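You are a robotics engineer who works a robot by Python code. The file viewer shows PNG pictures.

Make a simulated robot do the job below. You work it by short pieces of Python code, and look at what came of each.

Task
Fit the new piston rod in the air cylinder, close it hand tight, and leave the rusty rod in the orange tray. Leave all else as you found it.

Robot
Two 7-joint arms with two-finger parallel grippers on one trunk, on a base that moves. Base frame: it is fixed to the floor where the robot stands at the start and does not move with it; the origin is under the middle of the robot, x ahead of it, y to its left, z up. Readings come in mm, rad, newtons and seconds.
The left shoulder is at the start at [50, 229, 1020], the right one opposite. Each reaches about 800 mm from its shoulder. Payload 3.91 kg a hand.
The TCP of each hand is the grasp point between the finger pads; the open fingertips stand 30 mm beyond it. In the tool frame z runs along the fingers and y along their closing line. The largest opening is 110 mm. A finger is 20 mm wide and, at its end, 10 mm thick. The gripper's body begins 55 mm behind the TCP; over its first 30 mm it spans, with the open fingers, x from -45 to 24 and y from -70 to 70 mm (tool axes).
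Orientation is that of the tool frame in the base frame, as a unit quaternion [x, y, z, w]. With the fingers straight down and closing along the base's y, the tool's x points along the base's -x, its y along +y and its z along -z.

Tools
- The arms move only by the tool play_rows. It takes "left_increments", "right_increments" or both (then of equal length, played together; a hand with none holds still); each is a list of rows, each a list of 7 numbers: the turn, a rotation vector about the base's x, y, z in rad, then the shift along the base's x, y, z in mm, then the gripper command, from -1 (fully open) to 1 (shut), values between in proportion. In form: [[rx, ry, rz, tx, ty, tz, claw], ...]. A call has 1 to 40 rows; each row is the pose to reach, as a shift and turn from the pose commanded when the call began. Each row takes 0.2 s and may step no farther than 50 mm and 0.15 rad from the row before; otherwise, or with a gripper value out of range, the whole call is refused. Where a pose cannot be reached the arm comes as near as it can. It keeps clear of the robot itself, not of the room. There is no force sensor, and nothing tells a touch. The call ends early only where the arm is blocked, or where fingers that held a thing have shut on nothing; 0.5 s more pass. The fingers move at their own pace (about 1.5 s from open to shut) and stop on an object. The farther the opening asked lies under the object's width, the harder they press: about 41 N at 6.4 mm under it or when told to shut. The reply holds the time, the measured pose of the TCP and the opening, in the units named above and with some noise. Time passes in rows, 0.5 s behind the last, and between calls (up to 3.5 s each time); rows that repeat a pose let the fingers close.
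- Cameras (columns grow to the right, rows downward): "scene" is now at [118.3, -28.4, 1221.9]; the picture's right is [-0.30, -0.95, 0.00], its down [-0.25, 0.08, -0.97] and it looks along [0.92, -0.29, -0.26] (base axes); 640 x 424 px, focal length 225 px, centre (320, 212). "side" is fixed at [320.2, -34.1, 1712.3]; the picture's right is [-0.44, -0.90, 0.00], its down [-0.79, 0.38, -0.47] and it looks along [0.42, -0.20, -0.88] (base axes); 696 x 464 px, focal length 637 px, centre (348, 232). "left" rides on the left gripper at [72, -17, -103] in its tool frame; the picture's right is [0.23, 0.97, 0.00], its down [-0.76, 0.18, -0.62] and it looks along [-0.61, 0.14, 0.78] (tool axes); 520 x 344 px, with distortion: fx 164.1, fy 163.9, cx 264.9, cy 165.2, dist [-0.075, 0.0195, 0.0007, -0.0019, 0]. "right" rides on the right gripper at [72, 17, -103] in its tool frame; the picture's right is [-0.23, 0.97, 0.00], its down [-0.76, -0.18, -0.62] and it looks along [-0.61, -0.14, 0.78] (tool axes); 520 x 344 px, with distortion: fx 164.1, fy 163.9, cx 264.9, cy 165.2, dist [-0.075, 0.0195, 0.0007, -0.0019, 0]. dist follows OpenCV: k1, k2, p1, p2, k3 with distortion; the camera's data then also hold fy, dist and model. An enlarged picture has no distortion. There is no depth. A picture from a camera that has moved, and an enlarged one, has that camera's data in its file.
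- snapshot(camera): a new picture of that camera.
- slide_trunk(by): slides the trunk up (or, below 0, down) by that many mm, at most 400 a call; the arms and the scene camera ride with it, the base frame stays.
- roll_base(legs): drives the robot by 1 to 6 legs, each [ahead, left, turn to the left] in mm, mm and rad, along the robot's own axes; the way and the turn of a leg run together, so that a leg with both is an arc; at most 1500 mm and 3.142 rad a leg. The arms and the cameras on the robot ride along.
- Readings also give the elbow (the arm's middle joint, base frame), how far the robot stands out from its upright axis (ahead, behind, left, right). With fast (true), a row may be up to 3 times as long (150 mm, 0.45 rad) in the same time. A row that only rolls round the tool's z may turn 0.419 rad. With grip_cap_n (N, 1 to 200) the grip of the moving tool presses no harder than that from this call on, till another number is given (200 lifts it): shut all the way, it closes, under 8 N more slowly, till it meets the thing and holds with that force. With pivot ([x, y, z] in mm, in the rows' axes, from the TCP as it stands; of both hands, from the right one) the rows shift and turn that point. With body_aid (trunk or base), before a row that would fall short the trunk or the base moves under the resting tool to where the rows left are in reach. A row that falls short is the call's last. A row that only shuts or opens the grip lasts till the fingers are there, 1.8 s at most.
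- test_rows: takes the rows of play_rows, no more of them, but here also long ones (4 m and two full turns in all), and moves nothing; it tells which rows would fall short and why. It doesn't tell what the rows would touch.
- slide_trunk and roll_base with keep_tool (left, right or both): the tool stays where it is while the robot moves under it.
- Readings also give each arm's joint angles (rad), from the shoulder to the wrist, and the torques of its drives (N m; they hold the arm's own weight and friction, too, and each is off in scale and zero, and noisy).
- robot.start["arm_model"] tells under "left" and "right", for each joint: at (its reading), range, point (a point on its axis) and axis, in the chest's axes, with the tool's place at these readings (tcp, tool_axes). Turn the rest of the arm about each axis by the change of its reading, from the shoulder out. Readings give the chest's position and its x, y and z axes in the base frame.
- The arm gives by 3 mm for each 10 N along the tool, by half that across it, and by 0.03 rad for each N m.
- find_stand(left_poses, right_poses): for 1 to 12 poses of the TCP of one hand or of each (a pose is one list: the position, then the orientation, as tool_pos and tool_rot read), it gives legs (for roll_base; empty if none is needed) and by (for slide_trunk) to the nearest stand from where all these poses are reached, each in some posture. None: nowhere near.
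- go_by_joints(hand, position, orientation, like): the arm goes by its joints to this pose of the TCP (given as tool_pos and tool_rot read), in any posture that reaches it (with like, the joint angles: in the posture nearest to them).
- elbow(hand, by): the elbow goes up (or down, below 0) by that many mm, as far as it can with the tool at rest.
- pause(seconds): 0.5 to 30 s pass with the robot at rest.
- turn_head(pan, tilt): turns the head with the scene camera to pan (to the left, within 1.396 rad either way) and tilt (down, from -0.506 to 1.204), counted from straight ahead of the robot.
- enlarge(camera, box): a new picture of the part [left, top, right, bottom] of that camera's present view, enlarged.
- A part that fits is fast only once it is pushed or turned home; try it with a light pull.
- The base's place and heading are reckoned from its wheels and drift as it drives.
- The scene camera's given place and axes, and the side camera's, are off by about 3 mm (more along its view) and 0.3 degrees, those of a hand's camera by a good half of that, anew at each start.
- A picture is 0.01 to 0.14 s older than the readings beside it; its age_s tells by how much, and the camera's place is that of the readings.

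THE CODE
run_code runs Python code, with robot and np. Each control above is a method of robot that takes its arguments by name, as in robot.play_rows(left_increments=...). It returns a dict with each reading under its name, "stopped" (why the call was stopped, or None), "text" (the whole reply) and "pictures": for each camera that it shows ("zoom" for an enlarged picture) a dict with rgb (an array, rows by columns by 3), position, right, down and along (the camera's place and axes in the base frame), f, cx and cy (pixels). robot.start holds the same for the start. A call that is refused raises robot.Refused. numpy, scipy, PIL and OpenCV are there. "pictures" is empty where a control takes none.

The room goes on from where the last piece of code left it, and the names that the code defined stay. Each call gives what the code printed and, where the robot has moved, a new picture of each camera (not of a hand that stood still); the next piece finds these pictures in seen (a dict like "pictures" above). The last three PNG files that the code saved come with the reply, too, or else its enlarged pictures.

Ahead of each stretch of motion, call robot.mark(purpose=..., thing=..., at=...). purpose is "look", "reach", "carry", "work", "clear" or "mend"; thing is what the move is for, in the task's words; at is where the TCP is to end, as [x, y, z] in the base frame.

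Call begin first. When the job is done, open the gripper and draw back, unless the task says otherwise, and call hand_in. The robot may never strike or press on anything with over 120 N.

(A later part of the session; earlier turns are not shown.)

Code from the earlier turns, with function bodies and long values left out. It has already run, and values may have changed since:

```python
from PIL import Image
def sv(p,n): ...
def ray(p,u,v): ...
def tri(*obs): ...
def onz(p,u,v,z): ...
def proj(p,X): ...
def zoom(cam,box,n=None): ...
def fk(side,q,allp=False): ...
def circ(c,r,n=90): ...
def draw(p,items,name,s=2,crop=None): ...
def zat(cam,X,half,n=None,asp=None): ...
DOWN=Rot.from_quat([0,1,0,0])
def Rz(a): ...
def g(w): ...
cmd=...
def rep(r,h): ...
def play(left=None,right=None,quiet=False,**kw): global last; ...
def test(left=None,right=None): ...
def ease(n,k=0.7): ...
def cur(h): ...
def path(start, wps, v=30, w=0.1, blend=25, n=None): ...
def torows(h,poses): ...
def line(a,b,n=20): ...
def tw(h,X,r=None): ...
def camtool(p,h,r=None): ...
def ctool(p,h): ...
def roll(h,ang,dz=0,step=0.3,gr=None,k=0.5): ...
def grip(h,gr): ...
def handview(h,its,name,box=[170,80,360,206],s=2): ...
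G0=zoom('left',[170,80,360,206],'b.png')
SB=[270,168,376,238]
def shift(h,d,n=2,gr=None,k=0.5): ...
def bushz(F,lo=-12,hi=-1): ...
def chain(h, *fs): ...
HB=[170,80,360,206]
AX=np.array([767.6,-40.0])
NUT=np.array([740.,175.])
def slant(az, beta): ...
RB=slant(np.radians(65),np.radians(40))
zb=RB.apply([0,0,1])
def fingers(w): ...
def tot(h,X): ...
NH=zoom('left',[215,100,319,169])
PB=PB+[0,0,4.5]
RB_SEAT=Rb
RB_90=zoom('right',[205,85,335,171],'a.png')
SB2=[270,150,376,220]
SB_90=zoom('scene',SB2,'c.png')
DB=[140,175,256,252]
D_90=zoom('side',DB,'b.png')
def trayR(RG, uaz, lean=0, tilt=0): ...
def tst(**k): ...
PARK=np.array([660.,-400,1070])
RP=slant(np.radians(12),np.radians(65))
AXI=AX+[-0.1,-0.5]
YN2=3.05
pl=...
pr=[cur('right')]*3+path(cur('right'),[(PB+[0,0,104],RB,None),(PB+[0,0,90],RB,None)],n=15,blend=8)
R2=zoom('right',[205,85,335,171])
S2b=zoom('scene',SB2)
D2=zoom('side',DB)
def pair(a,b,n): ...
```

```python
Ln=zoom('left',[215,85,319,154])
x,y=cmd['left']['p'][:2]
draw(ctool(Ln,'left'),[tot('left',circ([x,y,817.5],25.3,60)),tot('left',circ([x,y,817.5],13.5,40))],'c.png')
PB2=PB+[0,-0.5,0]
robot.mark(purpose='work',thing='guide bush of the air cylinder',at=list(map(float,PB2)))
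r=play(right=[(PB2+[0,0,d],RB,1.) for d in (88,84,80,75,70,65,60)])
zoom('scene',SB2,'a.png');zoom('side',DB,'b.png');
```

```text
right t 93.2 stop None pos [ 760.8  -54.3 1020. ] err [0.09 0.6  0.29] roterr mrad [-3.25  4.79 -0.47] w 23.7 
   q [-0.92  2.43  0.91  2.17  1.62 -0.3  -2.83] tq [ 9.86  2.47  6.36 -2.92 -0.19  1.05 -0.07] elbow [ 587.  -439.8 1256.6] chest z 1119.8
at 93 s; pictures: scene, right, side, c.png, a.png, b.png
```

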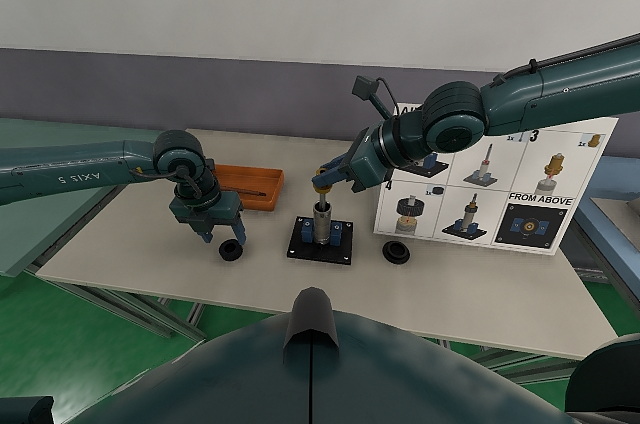

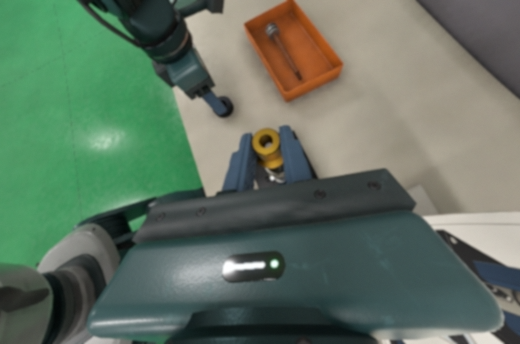

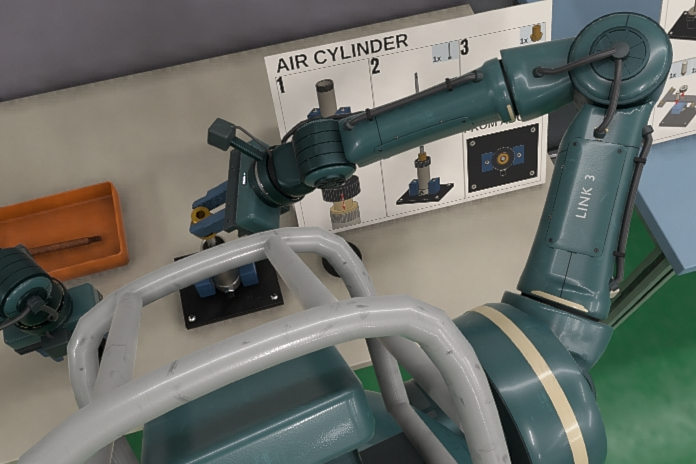

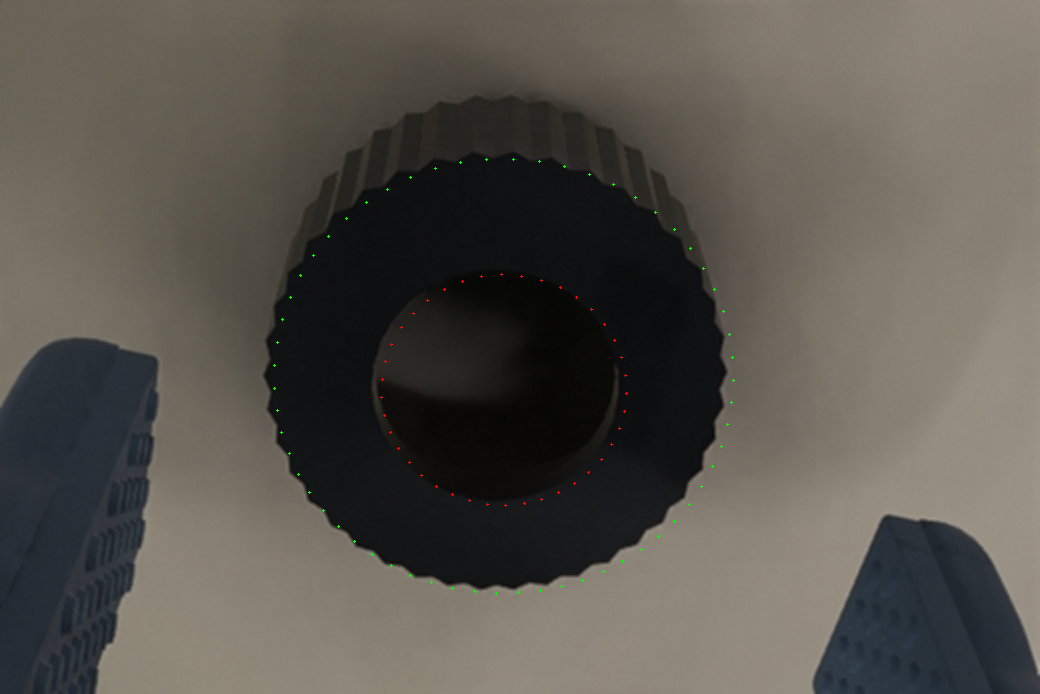

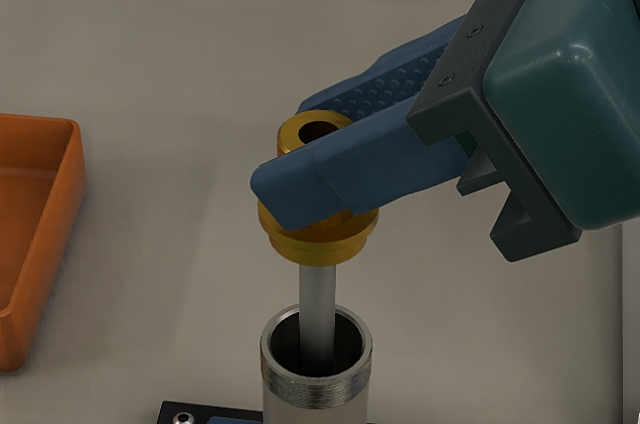

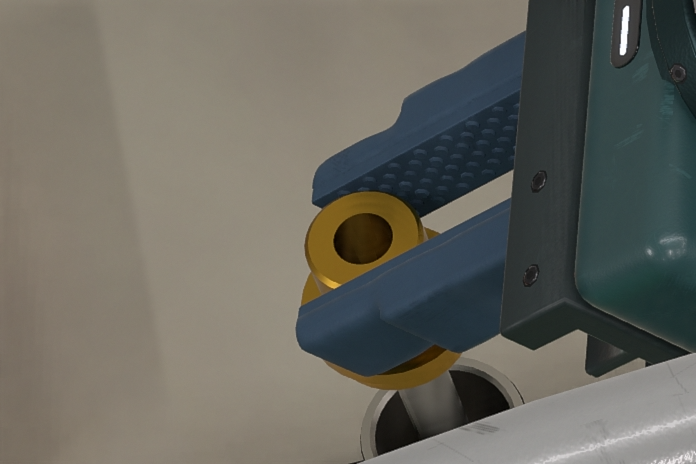

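```python
NUT2=np.array([741.0,175.0])
pr=[(PB2+[0,0,d],RB,1.) for d in (54,45,35,26,19,14,10,6,3,0)]
pl=path(cur('left'),[([*NUT2,830.5],None,g(62))],n=10)
r=play(left=pl,right=pr)
R2=zoom('right',[205,85,335,171]);pair(RB_SEAT,R2,'a.png')
zoom('scene',SB,'b.png')
NH3=zoom('left',[215,100,319,169]);pair(NH,NH3,'c.png')
```

```text
left t 95.6 stop None pos [740.2 174.8 831.5] err [-0.8 -0.2  1. ] roterr mrad [-2.    0.09 -2.43] w 62.6 
   q [ 1.5   0.87 -1.82  1.98 -1.74  1.31  1.05] tq [10.85  0.2   5.59  0.16 -0.12 -0.12  0.1 ] elbow [ 605.2  430.4 1100.6] chest z 1120.1
right t 95.6 stop None pos [761.  -55.  959.7] err [ 0.29 -0.1  -0.01] roterr mrad [-1.82  2.55  0.05] w 23.7 
   q [-1.1   2.44  0.89  2.16  1.13 -0.26 -2.48] tq [ 9.83  1.14  5.98 -1.39 -0.19  0.65 -0.06] elbow [ 616.  -439.4 1222.8] chest z 1120.1
at 96 s; pictures: scene, right, left, side, a.png, b.png, c.png
```

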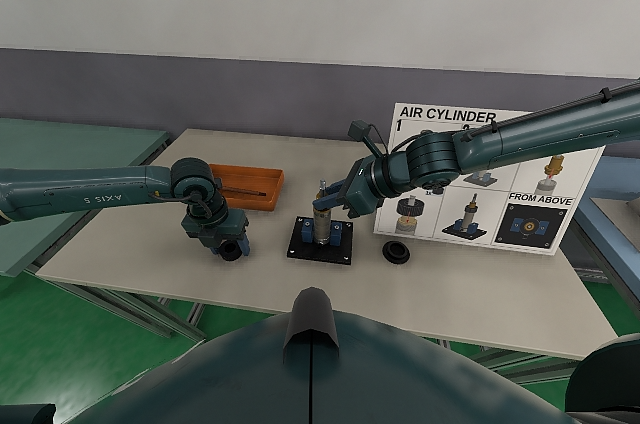

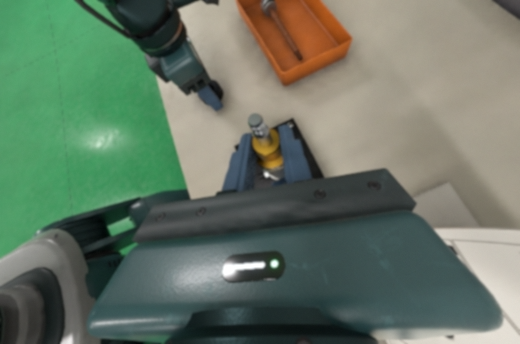

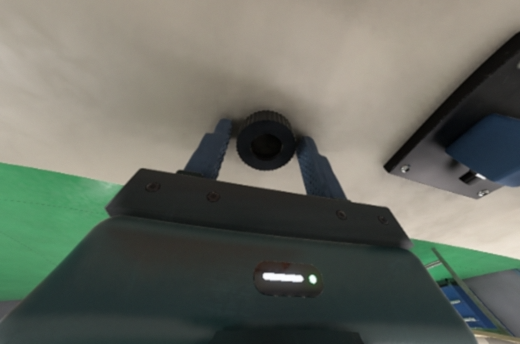

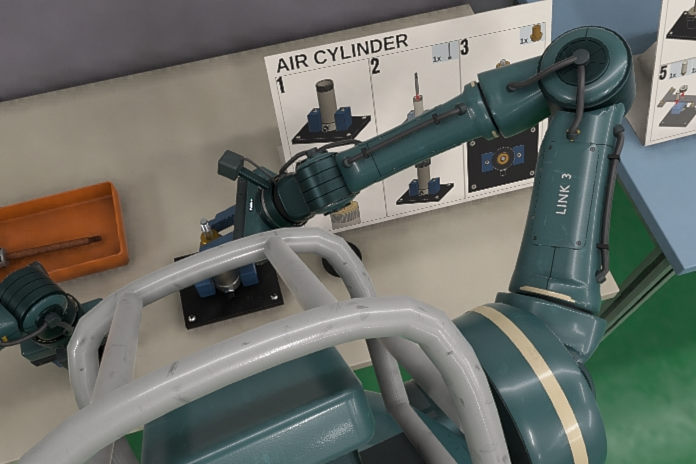

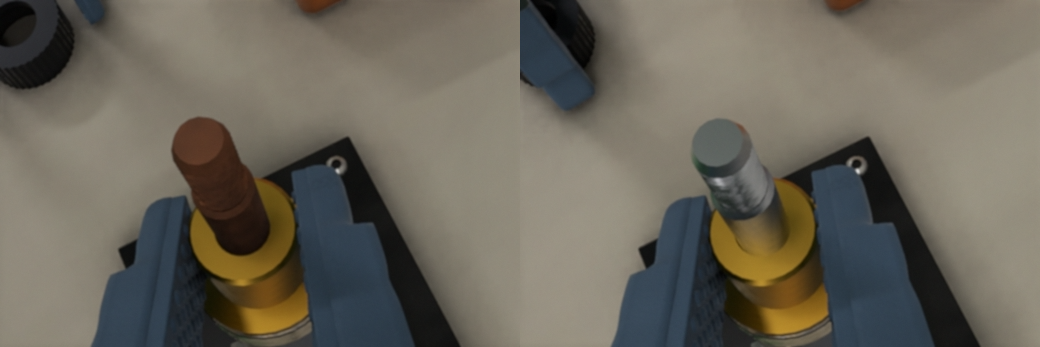

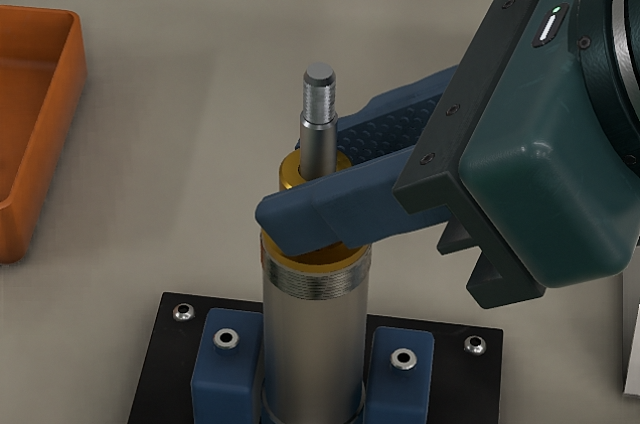

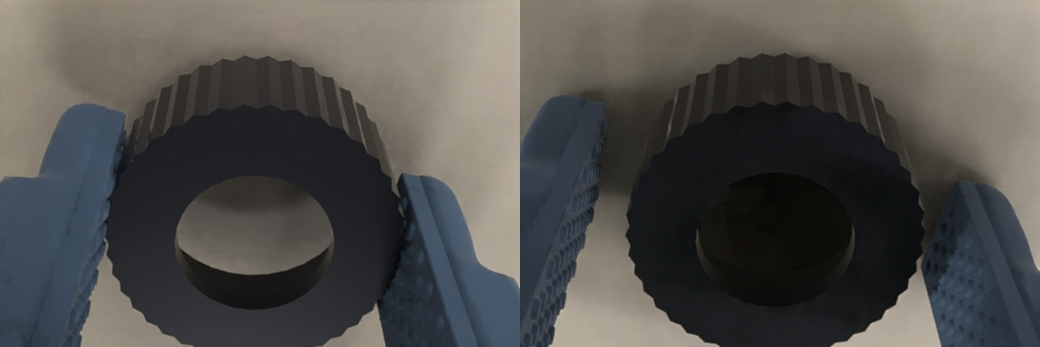

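```python
RL=cmd['left']['R'];PN=np.array([741.4,175.0,830.4])
r=play(left=[(PN,RL,g(62)),(PN,RL,1.)],right=[(PB2+[0,0,-1.5],RB,1.),(PB2+[0,0,-3],RB,1.)])
r=play(right=[(PB2,RB,1.),(PB2,RB,g(46))])
NH4=zoom('left',[215,100,319,169]);pair(NH,NH4,'c.png');print(r['left_grip_width'])
Y1=4.6
pl=path(cur('left'),[(PN+[0,0,40],None,None),([755,60,1052],Rz(4.1)*DOWN,None),([*AX,1052],Rz(Y1)*DOWN,None),([*AX,1036],None,None)],n=21,blend=15)
pr=path(cur('right'),[(PB2-50*zb+[0,0,10],None,None),(PARK,RP,None)],n=15,blend=20)
print(np.array([np.r_[a[0],b[0]] for a,b in zip(pl,pr+[pr[-1]]*6)]), max((b[1]*a[1].inv()).magnitude() for a,b in zip(pl,pl[1:])))
t=test(left=pl,right=pr)
```

```text
left t 96.6 stop None pos [740.6 174.6 831.4] err [-0.8 -0.4  1. ] roterr mrad [-0.   -0.   -2.43] w 48.8 
   q [ 1.5   0.87 -1.82  1.98 -1.74  1.31  1.05] tq [11.3   0.76  5.74  0.25  0.01 -0.03  0.07] elbow [ 604.4  432.1 1098.9] chest z 1120.0
right t 96.6 stop None pos [760.8 -55.1 959.7] err [ 0.09 -0.2   2.99] roterr mrad [ 3.96 -3.37 -3.85] w 23.7 
   q [-1.11  2.44  0.9   2.17  1.11 -0.26 -2.47] tq [7.54 2.99 3.62 0.19 0.04 0.08 0.  ] elbow [ 613.  -442.4 1217.1] chest z 1120.0
right t 97.3 stop None pos [760.7 -55.1 959.6] err [-0.01 -0.2  -0.11] roterr mrad [-1.56  3.71 -2.45] w 45.7 
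   q [-1.1   2.44  0.9   2.17  1.11 -0.26 -2.47] tq [10.42  2.16  5.96 -1.48 -0.26  0.62 -0.03] elbow [ 608.8 -435.8 1218.9] chest z 1119.8
48.8
[[ 741.4   175.    840.25  757.54  -61.7   967.97]
 [ 741.4   175.    854.58  752.6   -72.3   980.84]
 [ 741.64  172.97  870.57  746.24  -87.16  995.97]
 [ 742.45  166.08  884.48  739.06 -109.7  1006.26]
 [ 743.53  156.97  898.88  731.25 -138.36 1012.56]
 [ 744.72  146.9   914.77  722.83 -169.28 1019.34]
 [ 746.    136.06  931.89  714.04 -201.56 1026.43]
 [ 747.36  124.62  949.96  705.13 -234.3  1033.62]
 [ 748.76  112.74  968.71  696.33 -266.58 1040.71]
 [ 750.2   100.61  987.87  687.91 -297.5  1047.5 ]
 [ 751.64   88.39 1007.17  680.11 -326.16 1053.79]
 [ 753.08   76.26 1026.33  673.17 -351.64 1059.38]
 [ 754.5    64.28 1044.89  667.34 -373.05 1064.08]
 [ 756.63   47.1  1052.    662.87 -389.47 1067.69]
 [ 759.12   27.31 1052.    660.   -400.   1070.  ]
 [ 761.43    8.93 1052.    660.   -400.   1070.  ]
 [ 763.53   -7.72 1052.    660.   -400.   1070.  ]
 [ 765.37  -22.31 1052.    660.   -400.   1070.  ]
 [ 766.82  -33.81 1050.9   660.   -400.   1070.  ]
 [ 767.55  -39.64 1045.3   660.   -400.   1070.  ]
 [ 767.6   -40.   1036.    660.   -400.   1070.  ]] 0.11157722348198536
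every row is in reach
at 97 s; pictures: scene, right, left, side, c.png
```

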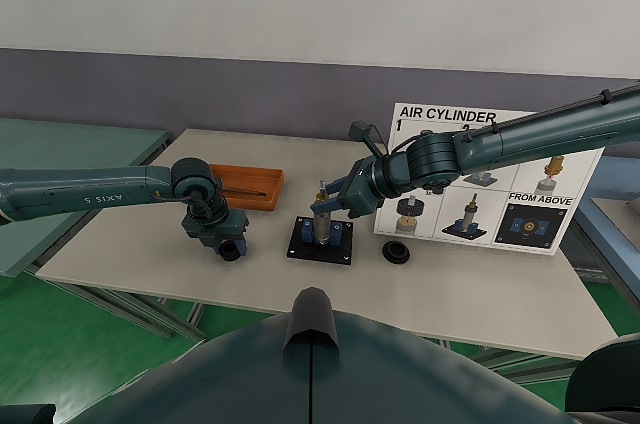

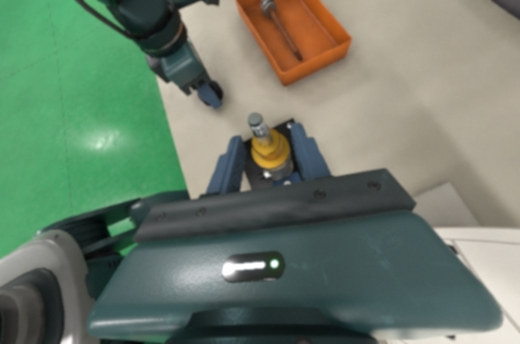

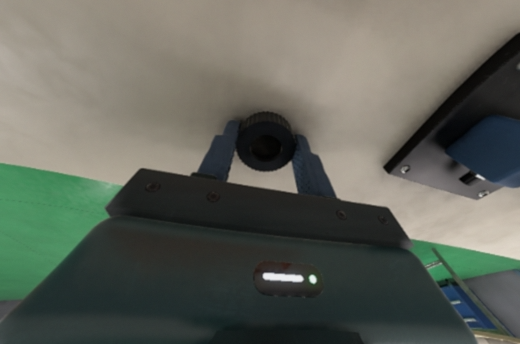

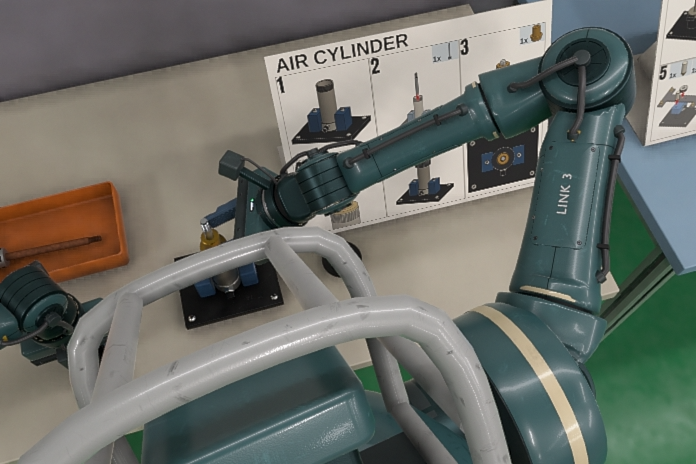

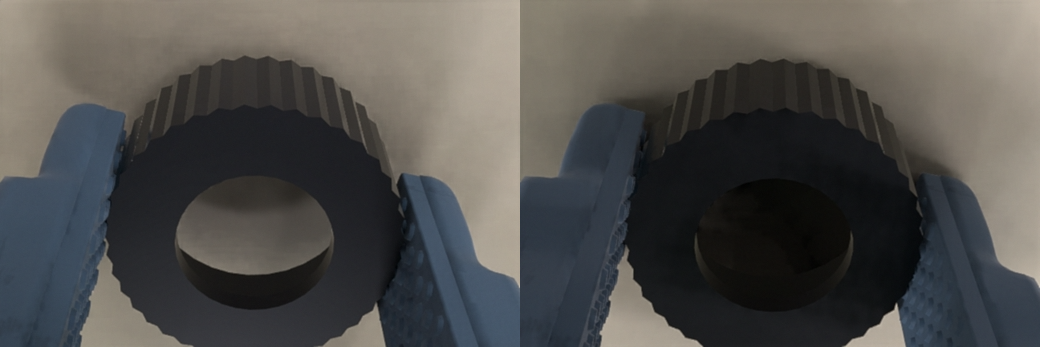

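```python
pl=path(cur('left'),[(PN+[0,0,40],None,None),([755,60,1054],Rz(4.1)*DOWN,None),([*AX,1054],Rz(Y1)*DOWN,None),([*AX,976],None,None)],n=25,blend=15)
pr=path(cur('right'),[(PB2-50*zb+[0,0,10],None,None),(PARK,RP,-1.)],n=15,blend=20)
print(np.array([p for p,_,_ in pl[-12:]]))
robot.mark(purpose='carry',thing='cap nut of the air cylinder',at=[*AX,948])
r=play(left=pl,right=pr)
F=zoom('left',[215,90,319,159])
draw(ctool(F,'left'),[circ([0,0,976-954],12.7,60),circ([0,0,976-977],6,30),circ([0,0,976-995],5,30),circ([0,0,976-923],19.5,60)],'a.png')
zoom('scene',SB,'b.png');
```

```text
[[ 754.29   66.01 1044.41]
 [ 756.21   50.39 1053.96]
 [ 758.73   30.37 1054.  ]
 [ 761.17   11.06 1054.  ]
 [ 763.48   -7.31 1054.  ]
 [ 765.65  -24.52 1054.  ]
 [ 767.27  -37.39 1049.51]
 [ 767.6   -40.   1031.98]
 [ 767.6   -40.   1013.21]
 [ 767.6   -40.    997.41]
 [ 767.6   -40.    984.9 ]
 [ 767.6   -40.    976.  ]]
left t 102.8 stop None pos [767.9 -40.8 976.7] err [ 0.3 -0.8  0.7] roterr mrad [-8.47  0.48 -3.63] w 48.8 
   q [ 1.8   0.2  -1.7   1.59 -1.35  1.48  2.83] tq [14.18  1.51  6.4  -1.44  0.01 -0.01  0.1 ] elbow [ 688.1  250.9 1186.1] chest z 1118.6
right t 102.8 stop None pos [ 661.  -399.9 1069.4] err [ 1.   0.1 -0.6] roterr mrad [ 0.9  -1.35  0.02] w 107.6 
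   q [-0.02  1.29  0.72  2.31  1.62 -1.88 -2.74] tq [ 3.31 10.32  4.69 -1.24 -0.26  0.42 -0.03] elbow [ 396.9 -551.9 1045.5] chest z 1118.6
at 103 s; pictures: scene, right, left, side, a.png, b.png
```

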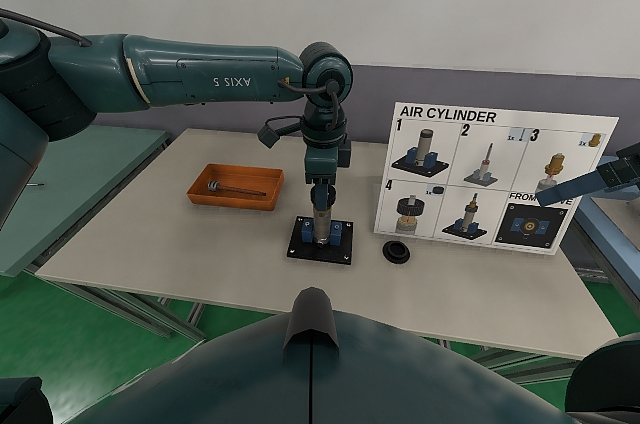

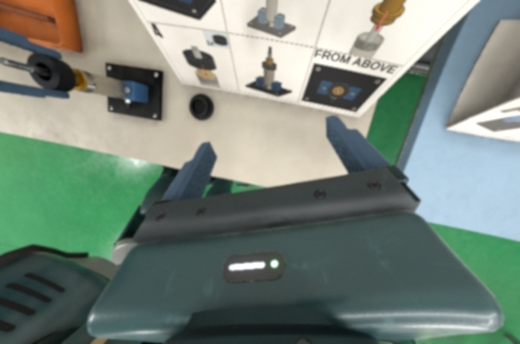

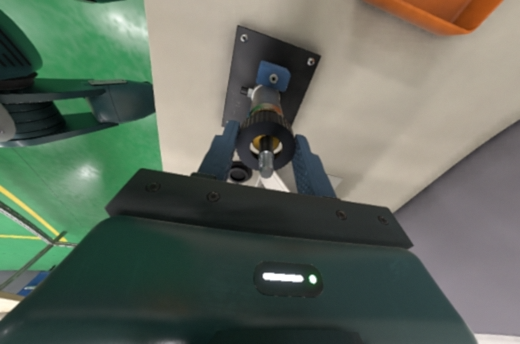

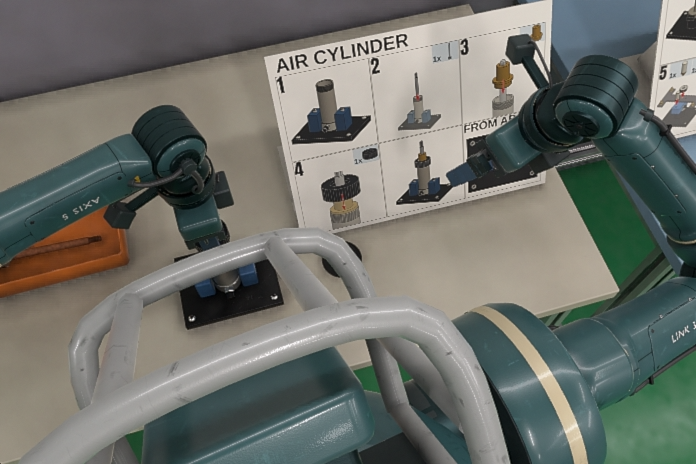

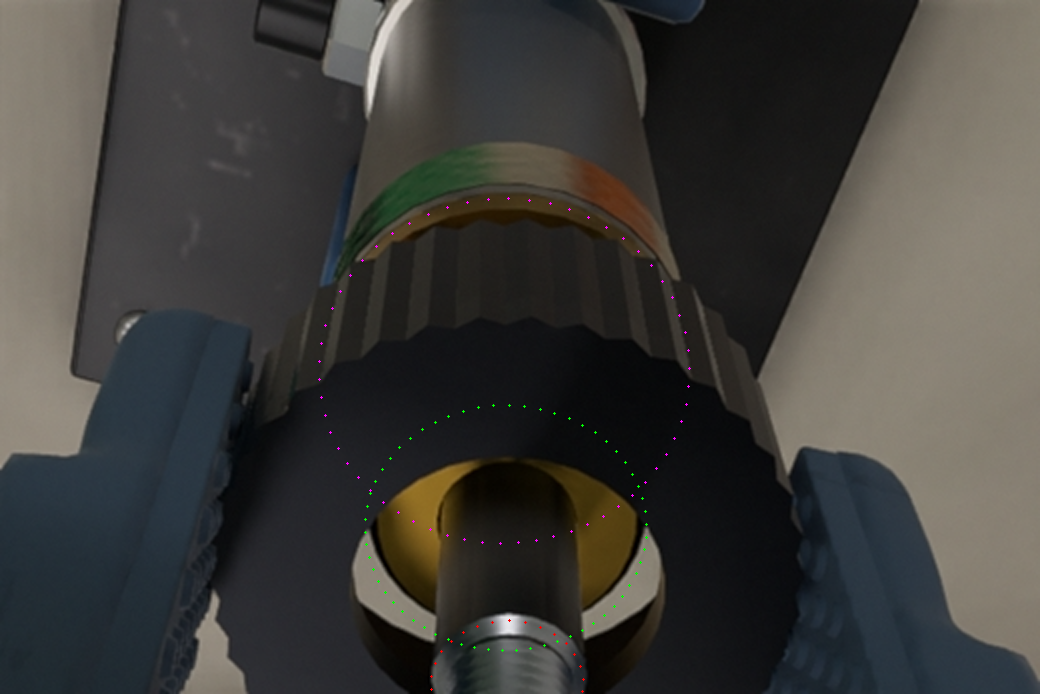

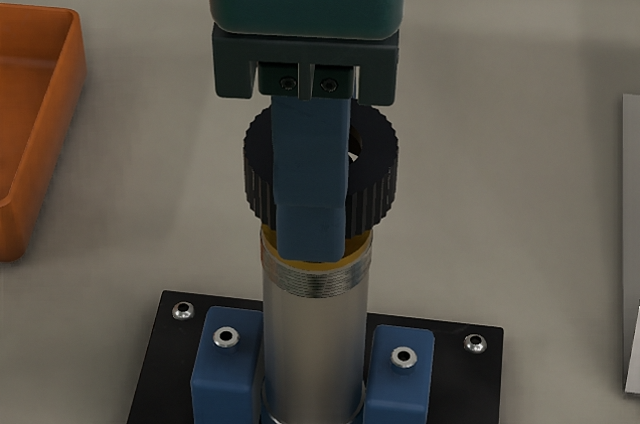

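```python
AXN=AX+[0.1,0.9]
robot.mark(purpose='work',thing='cap nut of the air cylinder',at=[*AX,944])
RL=cmd['left']['R']
r=play(left=[(np.array([*AXN,z]),RL,1.) for z in (974.5,971,967,963)])
if abs(r['left_tool_pos'][2]-963)<2:
    r=play(left=[(np.array([*AXN,z]),RL,1.) for z in (959,955,951,948,946)])
print(bushz(zoom('left',HB,'a.png'),-11,0))
zoom('scene',SB,'b.png');
```

```text
left t 103.9 stop None pos [768.5 -40.5 961.9] err [ 0.8 -1.4 -1.1] roterr mrad [-5.49  3.14 -3.63] w 48.8 
   q [ 1.78  0.2  -1.71  1.6  -1.37  1.46  2.83] tq [13.72  1.41  6.4  -1.24 -0.1  -0.1   0.12] elbow [ 692.9  251.  1180. ] chest z 1118.6
left t 105.1 stop None pos [768.4 -40.5 948.6] err [ 0.7 -1.4  2.6] roterr mrad [-4.16  1.65 -3.63] w 48.8 
   q [ 1.76  0.2  -1.73  1.6  -1.39  1.44  2.83] tq [11.41  0.03  4.78 -1.24  0.07 -0.13  0.04] elbow [ 690.3  251.4 1173.3] chest z 1118.8
-5.9
at 105 s; pictures: scene, left, side, a.png, b.png
```

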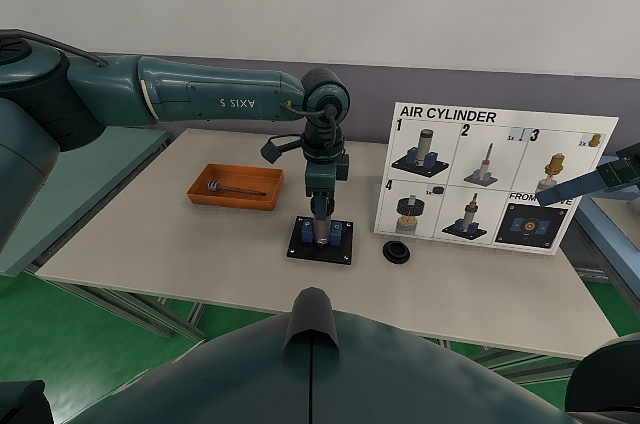

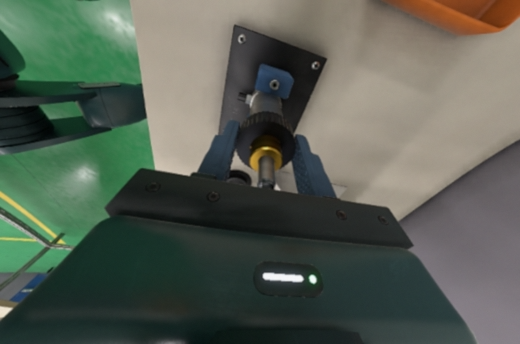

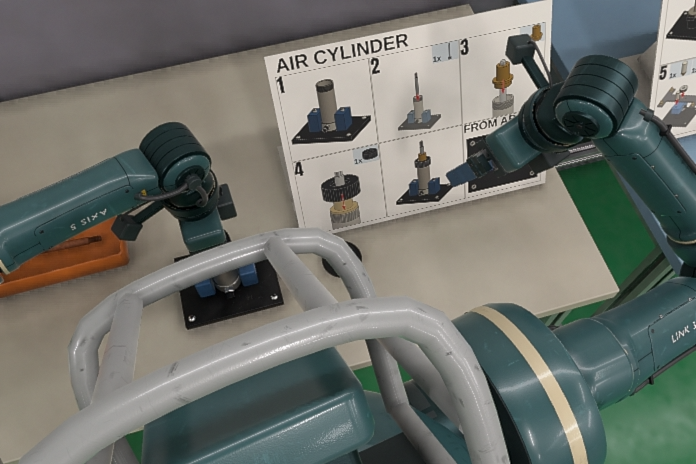

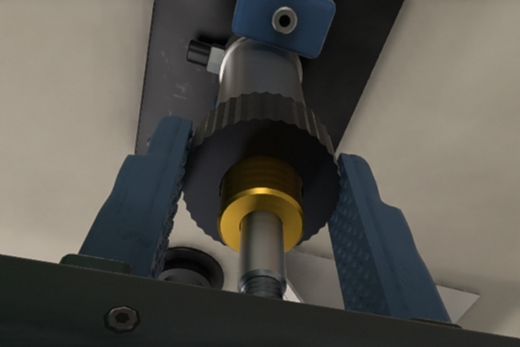

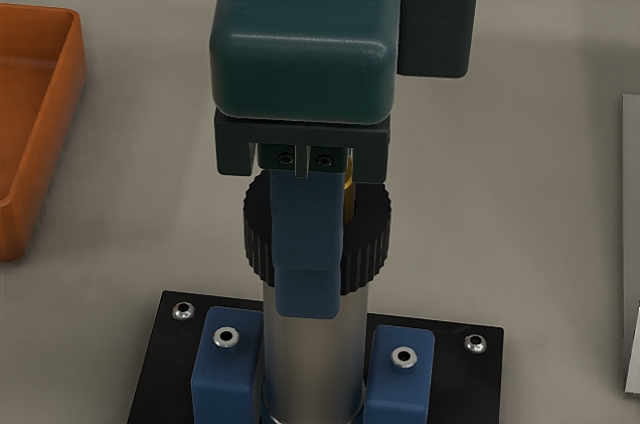

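```python
ps=roll('left',-5.7,-1.4,step=0.3)
ps=[(np.r_[AX+0.8*R.apply([1,0,0])[:2],p[2]],R,gr) for p,R,gr in ps]
r=play(left=ps)
F=zoom('left',HB);pair(G0,F,'a.png');print(bushz(F,-12,0))
zoom('scene',SB,'b.png');
```

```text
left t 109.4 stop None pos [767.4 -40.7 948.1] err [ 0.16 -1.41  3.5 ] roterr mrad [-3.8  -2.37  3.38] w 48.8 
   q [ 1.62  0.21 -1.58  1.61 -1.52  1.57 -2.84] tq [11.69  0.24  5.21 -0.36  0.06 -0.23  0.01] elbow [ 697.5  251.6 1133.9] chest z 1120.9
-7.1
at 109 s; pictures: scene, left, side, a.png, b.png
```

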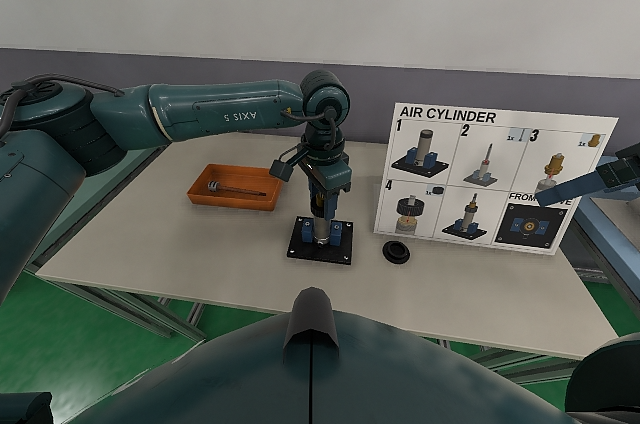

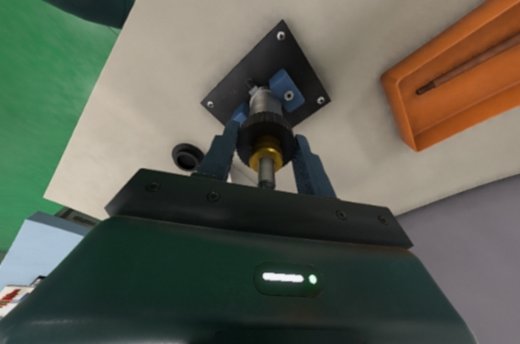

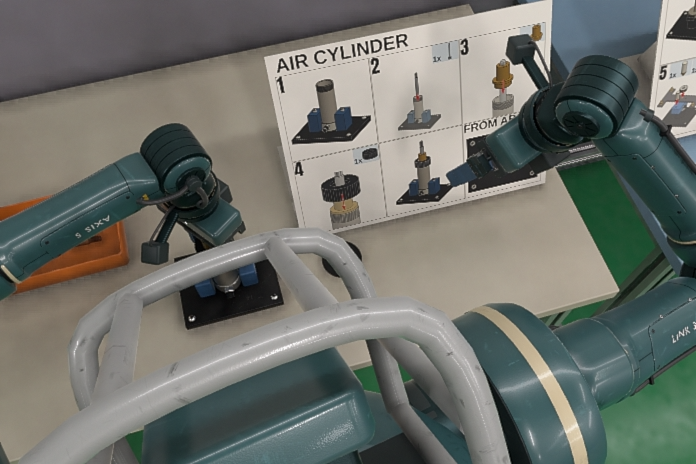

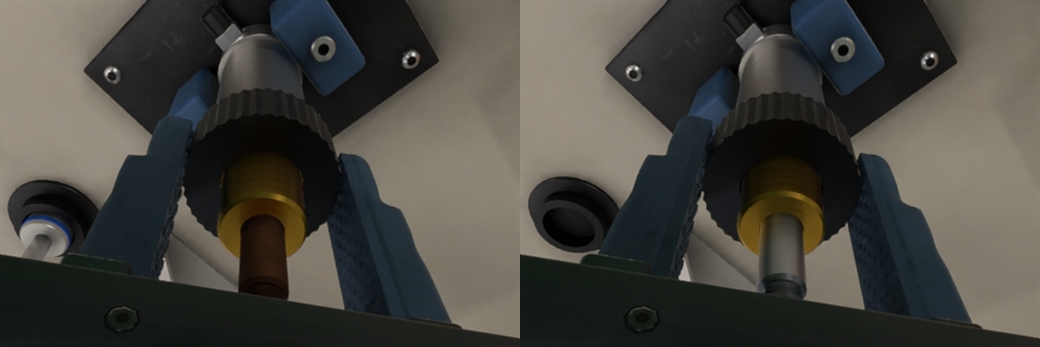

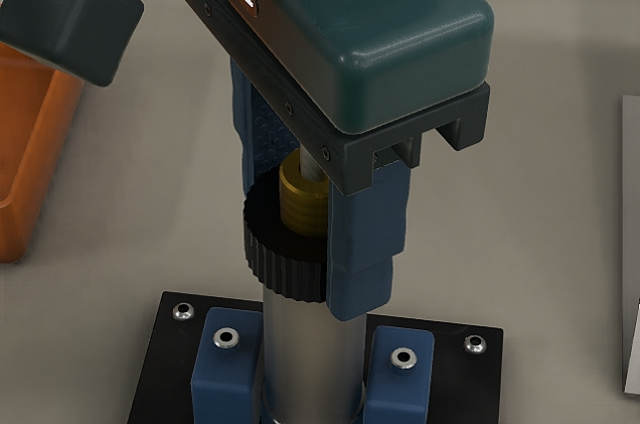

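```python
def goto_z(z): p,R,gr=cur('left');return [(np.array([*AX,z]),R,gr)]
r=play(left=chain('left',lambda:goto_z(946.6),lambda:grip('left',g(62)),lambda:roll('left',5.7,0.3,step=0.34),lambda:grip('left',1)))
print(bushz(zoom('left',HB),-12,0))
r=play(left=roll('left',-5.7,-2.0,step=0.32))
F=zoom('left',HB);pair(G0,F,'a.png');print(bushz(F,-12,0))
```

```text
left t 115.0 stop None pos [767.7 -40.5 945.8] err [ 0.1 -0.5 -1.1] roterr mrad [ 2.67 -2.98 -0.8 ] w 48.4 
   q [ 1.77  0.2  -1.75  1.6  -1.39  1.43  2.84] tq [13.56  1.12  6.22 -1.37 -0.03 -0.02  0.08] elbow [ 692.   247.  1175.9] chest z 1119.9
-5.9
left t 119.0 stop None pos [768.2 -40.8 945.9] err [ 0.6 -0.8  1. ] roterr mrad [ 1.71 -1.05 -5.54] w 48.4 
   q [ 1.63  0.21 -1.59  1.6  -1.52  1.57 -2.85] tq [12.06  0.68  5.67 -0.41  0.03 -0.1   0.01] elbow [ 697.5  250.4 1135.4] chest z 1120.3
-7.2
at 119 s; pictures: scene, side, a.png
```

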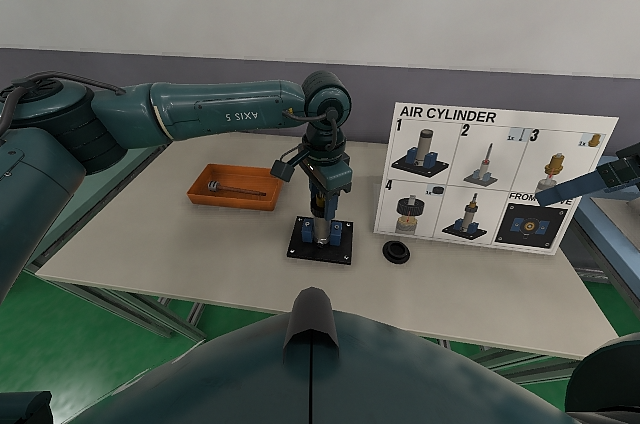

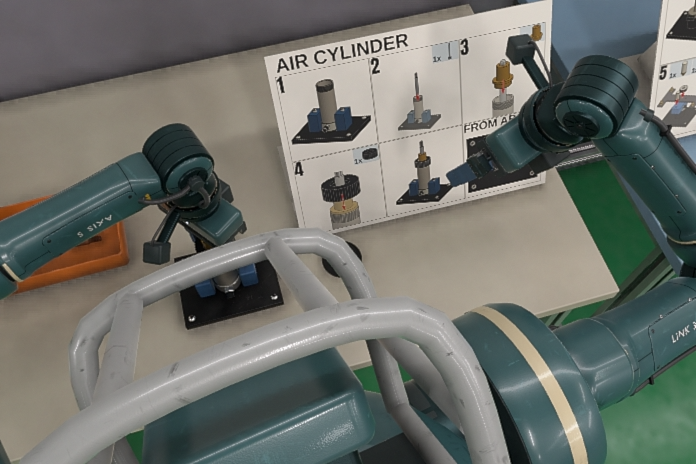

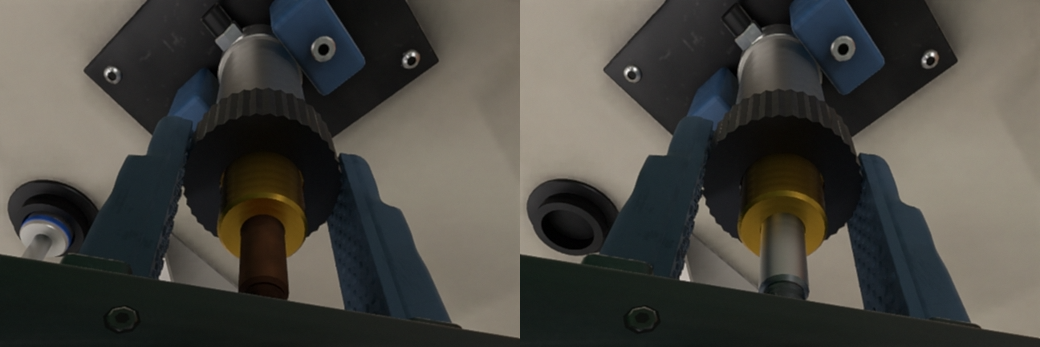

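```python
r=play(left=chain('left',lambda:grip('left',g(62)),lambda:roll('left',5.7,1.5,step=0.34),lambda:grip('left',1)))
print(cmd['left']['p'],bushz(zoom('left',HB),-12,0))
KB=[222,105,308,162]
K0=zoom('left',KB)
r=play(left=roll('left',-5.7,-1.6,step=0.32))
F=zoom('left',HB);pair(G0,F,'a.png');print(bushz(F,-12,0))
K1=zoom('left',KB);pair(K0,K1,'b.png')
```

```text
left t 124.3 stop None pos [768.  -40.7 947. ] err [ 0.4 -0.7  0.6] roterr mrad [ 1.17 -4.31 -3.63] w 48.9 
   q [ 1.76  0.2  -1.74  1.6  -1.39  1.43  2.84] tq [13.67  1.22  6.23 -1.34 -0.06 -0.05  0.08] elbow [ 692.   248.  1174.5] chest z 1120.4
[767.6 -40.  946.4] -6.2
left t 128.3 stop None pos [768.  -41.2 945.5] err [ 0.4 -1.2  0.7] roterr mrad [-1.05 -1.7  -2.79] w 48.9 
   q [ 1.61  0.21 -1.57  1.6  -1.53  1.58 -2.85] tq [13.96  0.23  6.29 -0.73 -0.16  0.11  0.09] elbow [ 698.8  251.8 1133.3] chest z 1119.9
-7.8
at 128 s; pictures: scene, side, a.png, b.png
```

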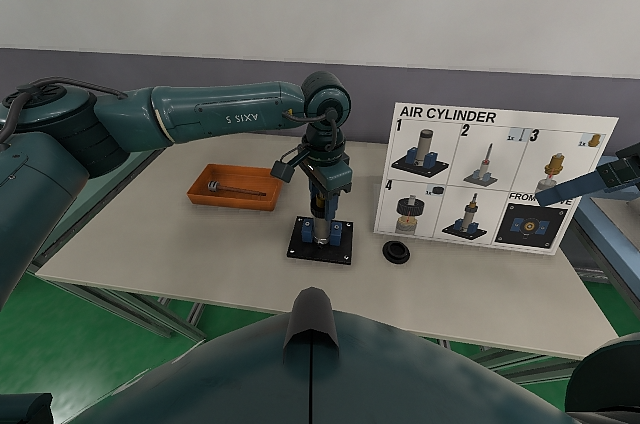

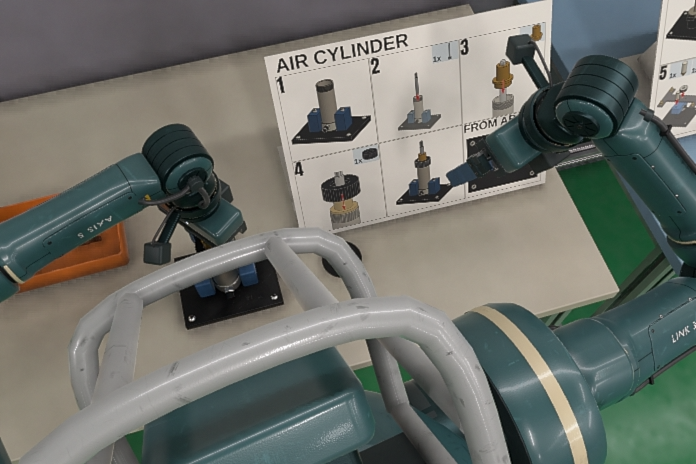

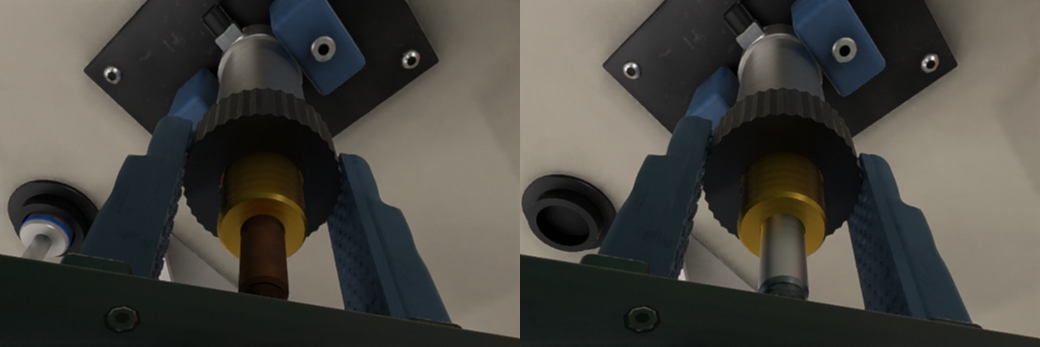

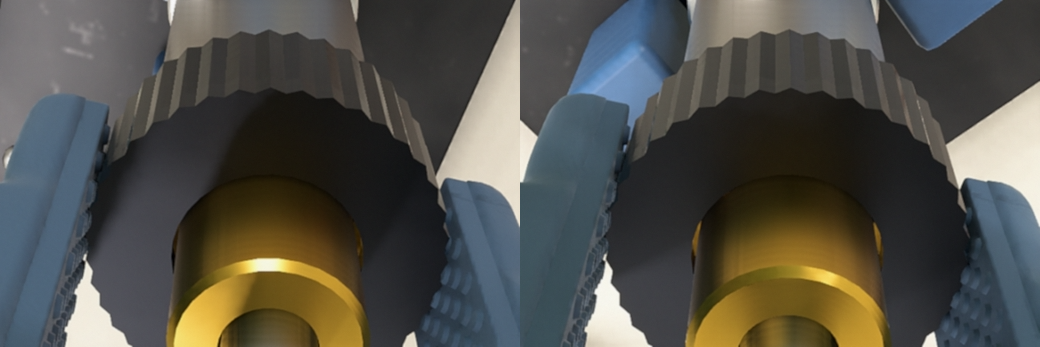

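```python
r=play(left=chain('left',lambda:grip('left',g(62)),lambda:roll('left',3.0,0.4,step=0.32),lambda:grip('left',1)))
K0=zoom('left',KB);print(bushz(zoom('left',HB),-12,0))
r=play(left=roll('left',-1.5,-0.35,step=0.2))
for i in range(6):
    if abs(r['left_joint torques'][6]-0.08)>0.3 or r['stopped']: break
    r=play(left=roll('left',-0.2,-0.04,step=0.1))
K1=zoom('left',KB);pair(K0,K1,'b.png');print(i,bushz(zoom('left',HB),-12,0))
```

```text
left t 132.3 stop None pos [768.1 -41.4 945.7] err [ 0.5 -1.4  0.5] roterr mrad [ 6.04 -1.86  1.79] w 49.0 
   q [ 1.67  0.2  -1.64  1.6  -1.47  1.52  0.15] tq [13.98  0.67  6.23 -0.67 -0.17 -0.09  0.11] elbow [ 694.9  247.1 1150.4] chest z 1119.4
-0.9
left t 134.3 stop None pos [767.8 -41.2 945.4] err [ 0.2  -1.2   0.55] roterr mrad [ 0.79 -3.92 -1.29] w 49.0 
   q [ 1.64  0.21 -1.6   1.6  -1.51  1.55 -1.34] tq [13.46  0.2   6.5  -1.    0.    0.15  0.04] elbow [ 695.2  251.9 1136.4] chest z 1119.4
left t 135.1 stop None pos [767.8 -41.2 945.3] err [ 0.2  -1.2   0.49] roterr mrad [ 0.4  -3.98 -5.64] w 49.0 
   q [ 1.63  0.21 -1.59  1.61 -1.52  1.56 -1.54] tq [13.23  0.91  6.62 -0.18 -0.17 -0.25  0.06] elbow [ 696.7  249.9 1141. ] chest z 1119.4
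left t 135.9 stop None pos [767.8 -41.1 945.3] err [ 0.2  -1.1   0.53] roterr mrad [-0. -8.  8.] w 49.0 
   q [ 1.63  0.21 -1.59  1.61 -1.52  1.56 -1.74] tq [13.19  0.79  6.6  -0.05 -0.17 -0.21 -0.26] elbow [ 698.4  250.8 1136.1] chest z 1119.4
2 -0.9
at 136 s; pictures: scene, left, side, b.png
```

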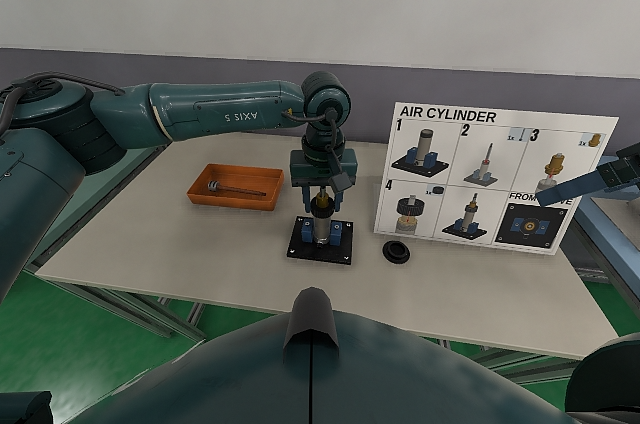

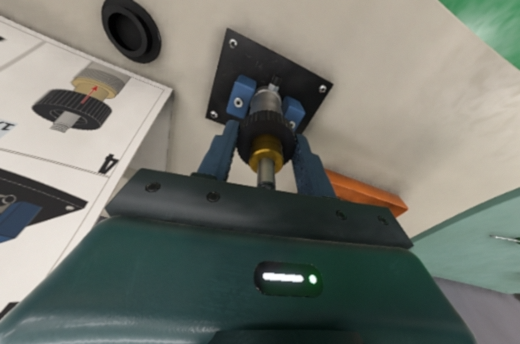

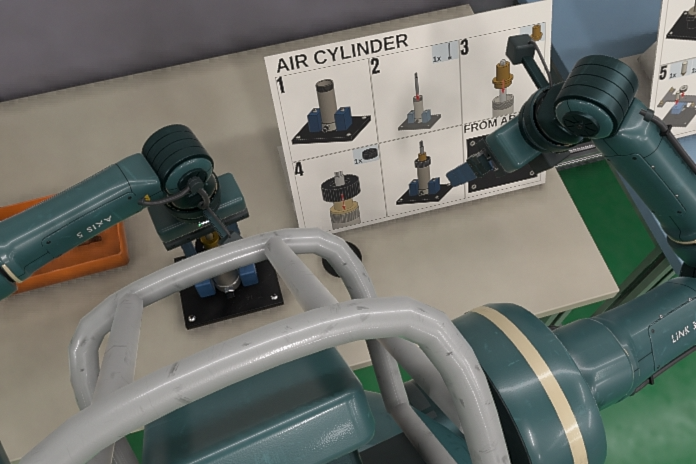

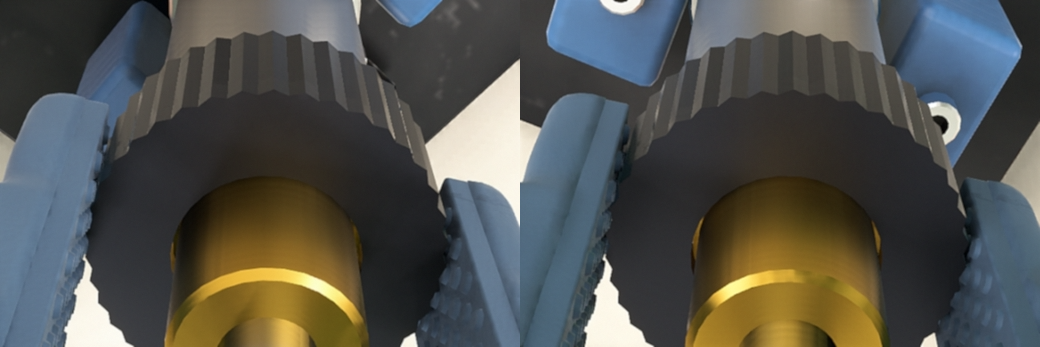

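```python
Ks=[K1]
prev=-0.26
for i in range(3):
    r=play(left=roll('left',-0.08,0,step=0.05));Ks.append(zoom('left',KB))
    tq=r['left_joint torques'][6]
    if tq<-1.0 or r['stopped'] or tq>prev-0.06: break
    prev=tq
Image.fromarray(np.vstack([k['rgb'][:150] for k in Ks])).save('b.png')
```

```text
left t 136.6 stop None pos [768.  -41.1 945.3] err [ 0.4  -1.1   0.53] roterr mrad [-0.16 -4.   11.96] w 49.0 
   q [ 1.63  0.21 -1.59  1.61 -1.52  1.56 -1.81] tq [13.24 -0.03  6.52 -0.32 -0.03  0.   -0.35] elbow [ 698.4  250.8 1136.1] chest z 1119.4
left t 137.2 stop None pos [768.  -41.1 945.3] err [ 0.4  -1.1   0.53] roterr mrad [-0.32 -3.99 17.81] w 48.8 
   q [ 1.62  0.21 -1.58  1.6  -1.52  1.56 -1.88] tq [13.3   0.45  6.66 -0.08 -0.14 -0.12 -0.47] elbow [ 698.4  250.8 1136.1] chest z 1119.4
left t 137.9 stop None pos [768.2 -41.1 945.3] err [ 0.6  -1.1   0.53] roterr mrad [-0.48 -3.97 25.53] w 48.8 
   q [ 1.62  0.21 -1.58  1.6  -1.52  1.57 -1.96] tq [13.5  -0.32  6.54 -0.42 -0.11  0.11 -0.64] elbow [ 694.1  250.  1137.6] chest z 1119.4
at 138 s; pictures: scene, left, side, b.png
```

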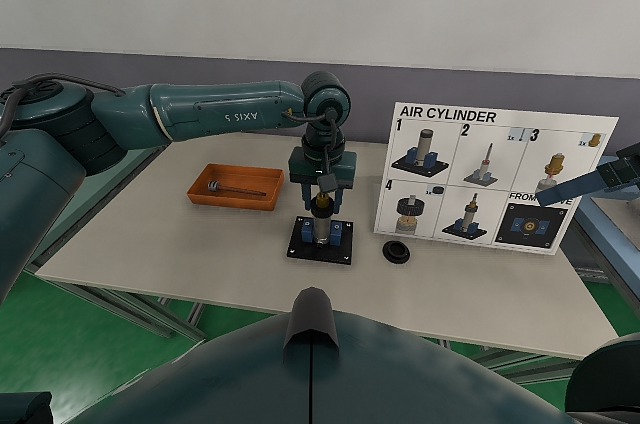

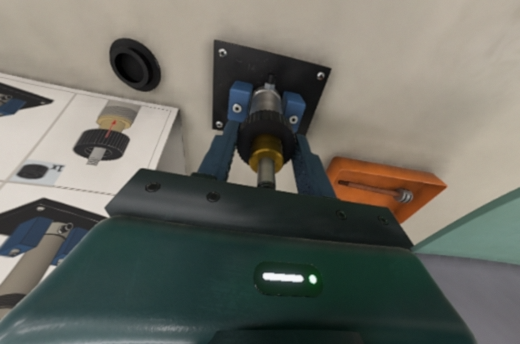

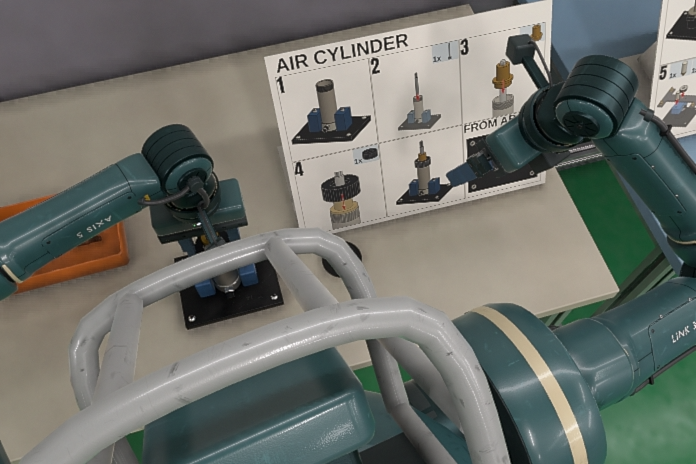

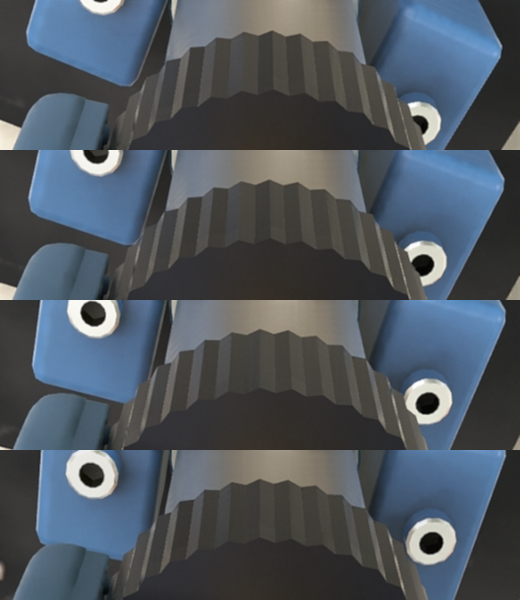

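```python
Ks=[Ks[-1]]
prev=-0.64
for i in range(2):
    r=play(left=roll('left',-0.11,0,step=0.06));Ks.append(zoom('left',KB))
    tq=r['left_joint torques'][6]
    if tq<-1.15 or r['stopped'] or tq>prev-0.05: break
    prev=tq
Image.fromarray(np.vstack([k['rgb'][:150] for k in Ks])).save('b.png')
```

```text
left t 138.5 stop None pos [768.  -41.2 945.3] err [ 0.4  -1.2   0.53] roterr mrad [-0.7  -3.94 24.63] w 49.1 
   q [ 1.62  0.21 -1.58  1.6  -1.52  1.57 -2.07] tq [13.34  0.28  6.54  0.35 -0.01  0.01 -0.64] elbow [ 694.1  250.  1137.6] chest z 1119.4
at 139 s; pictures: scene, left, side, b.png
```

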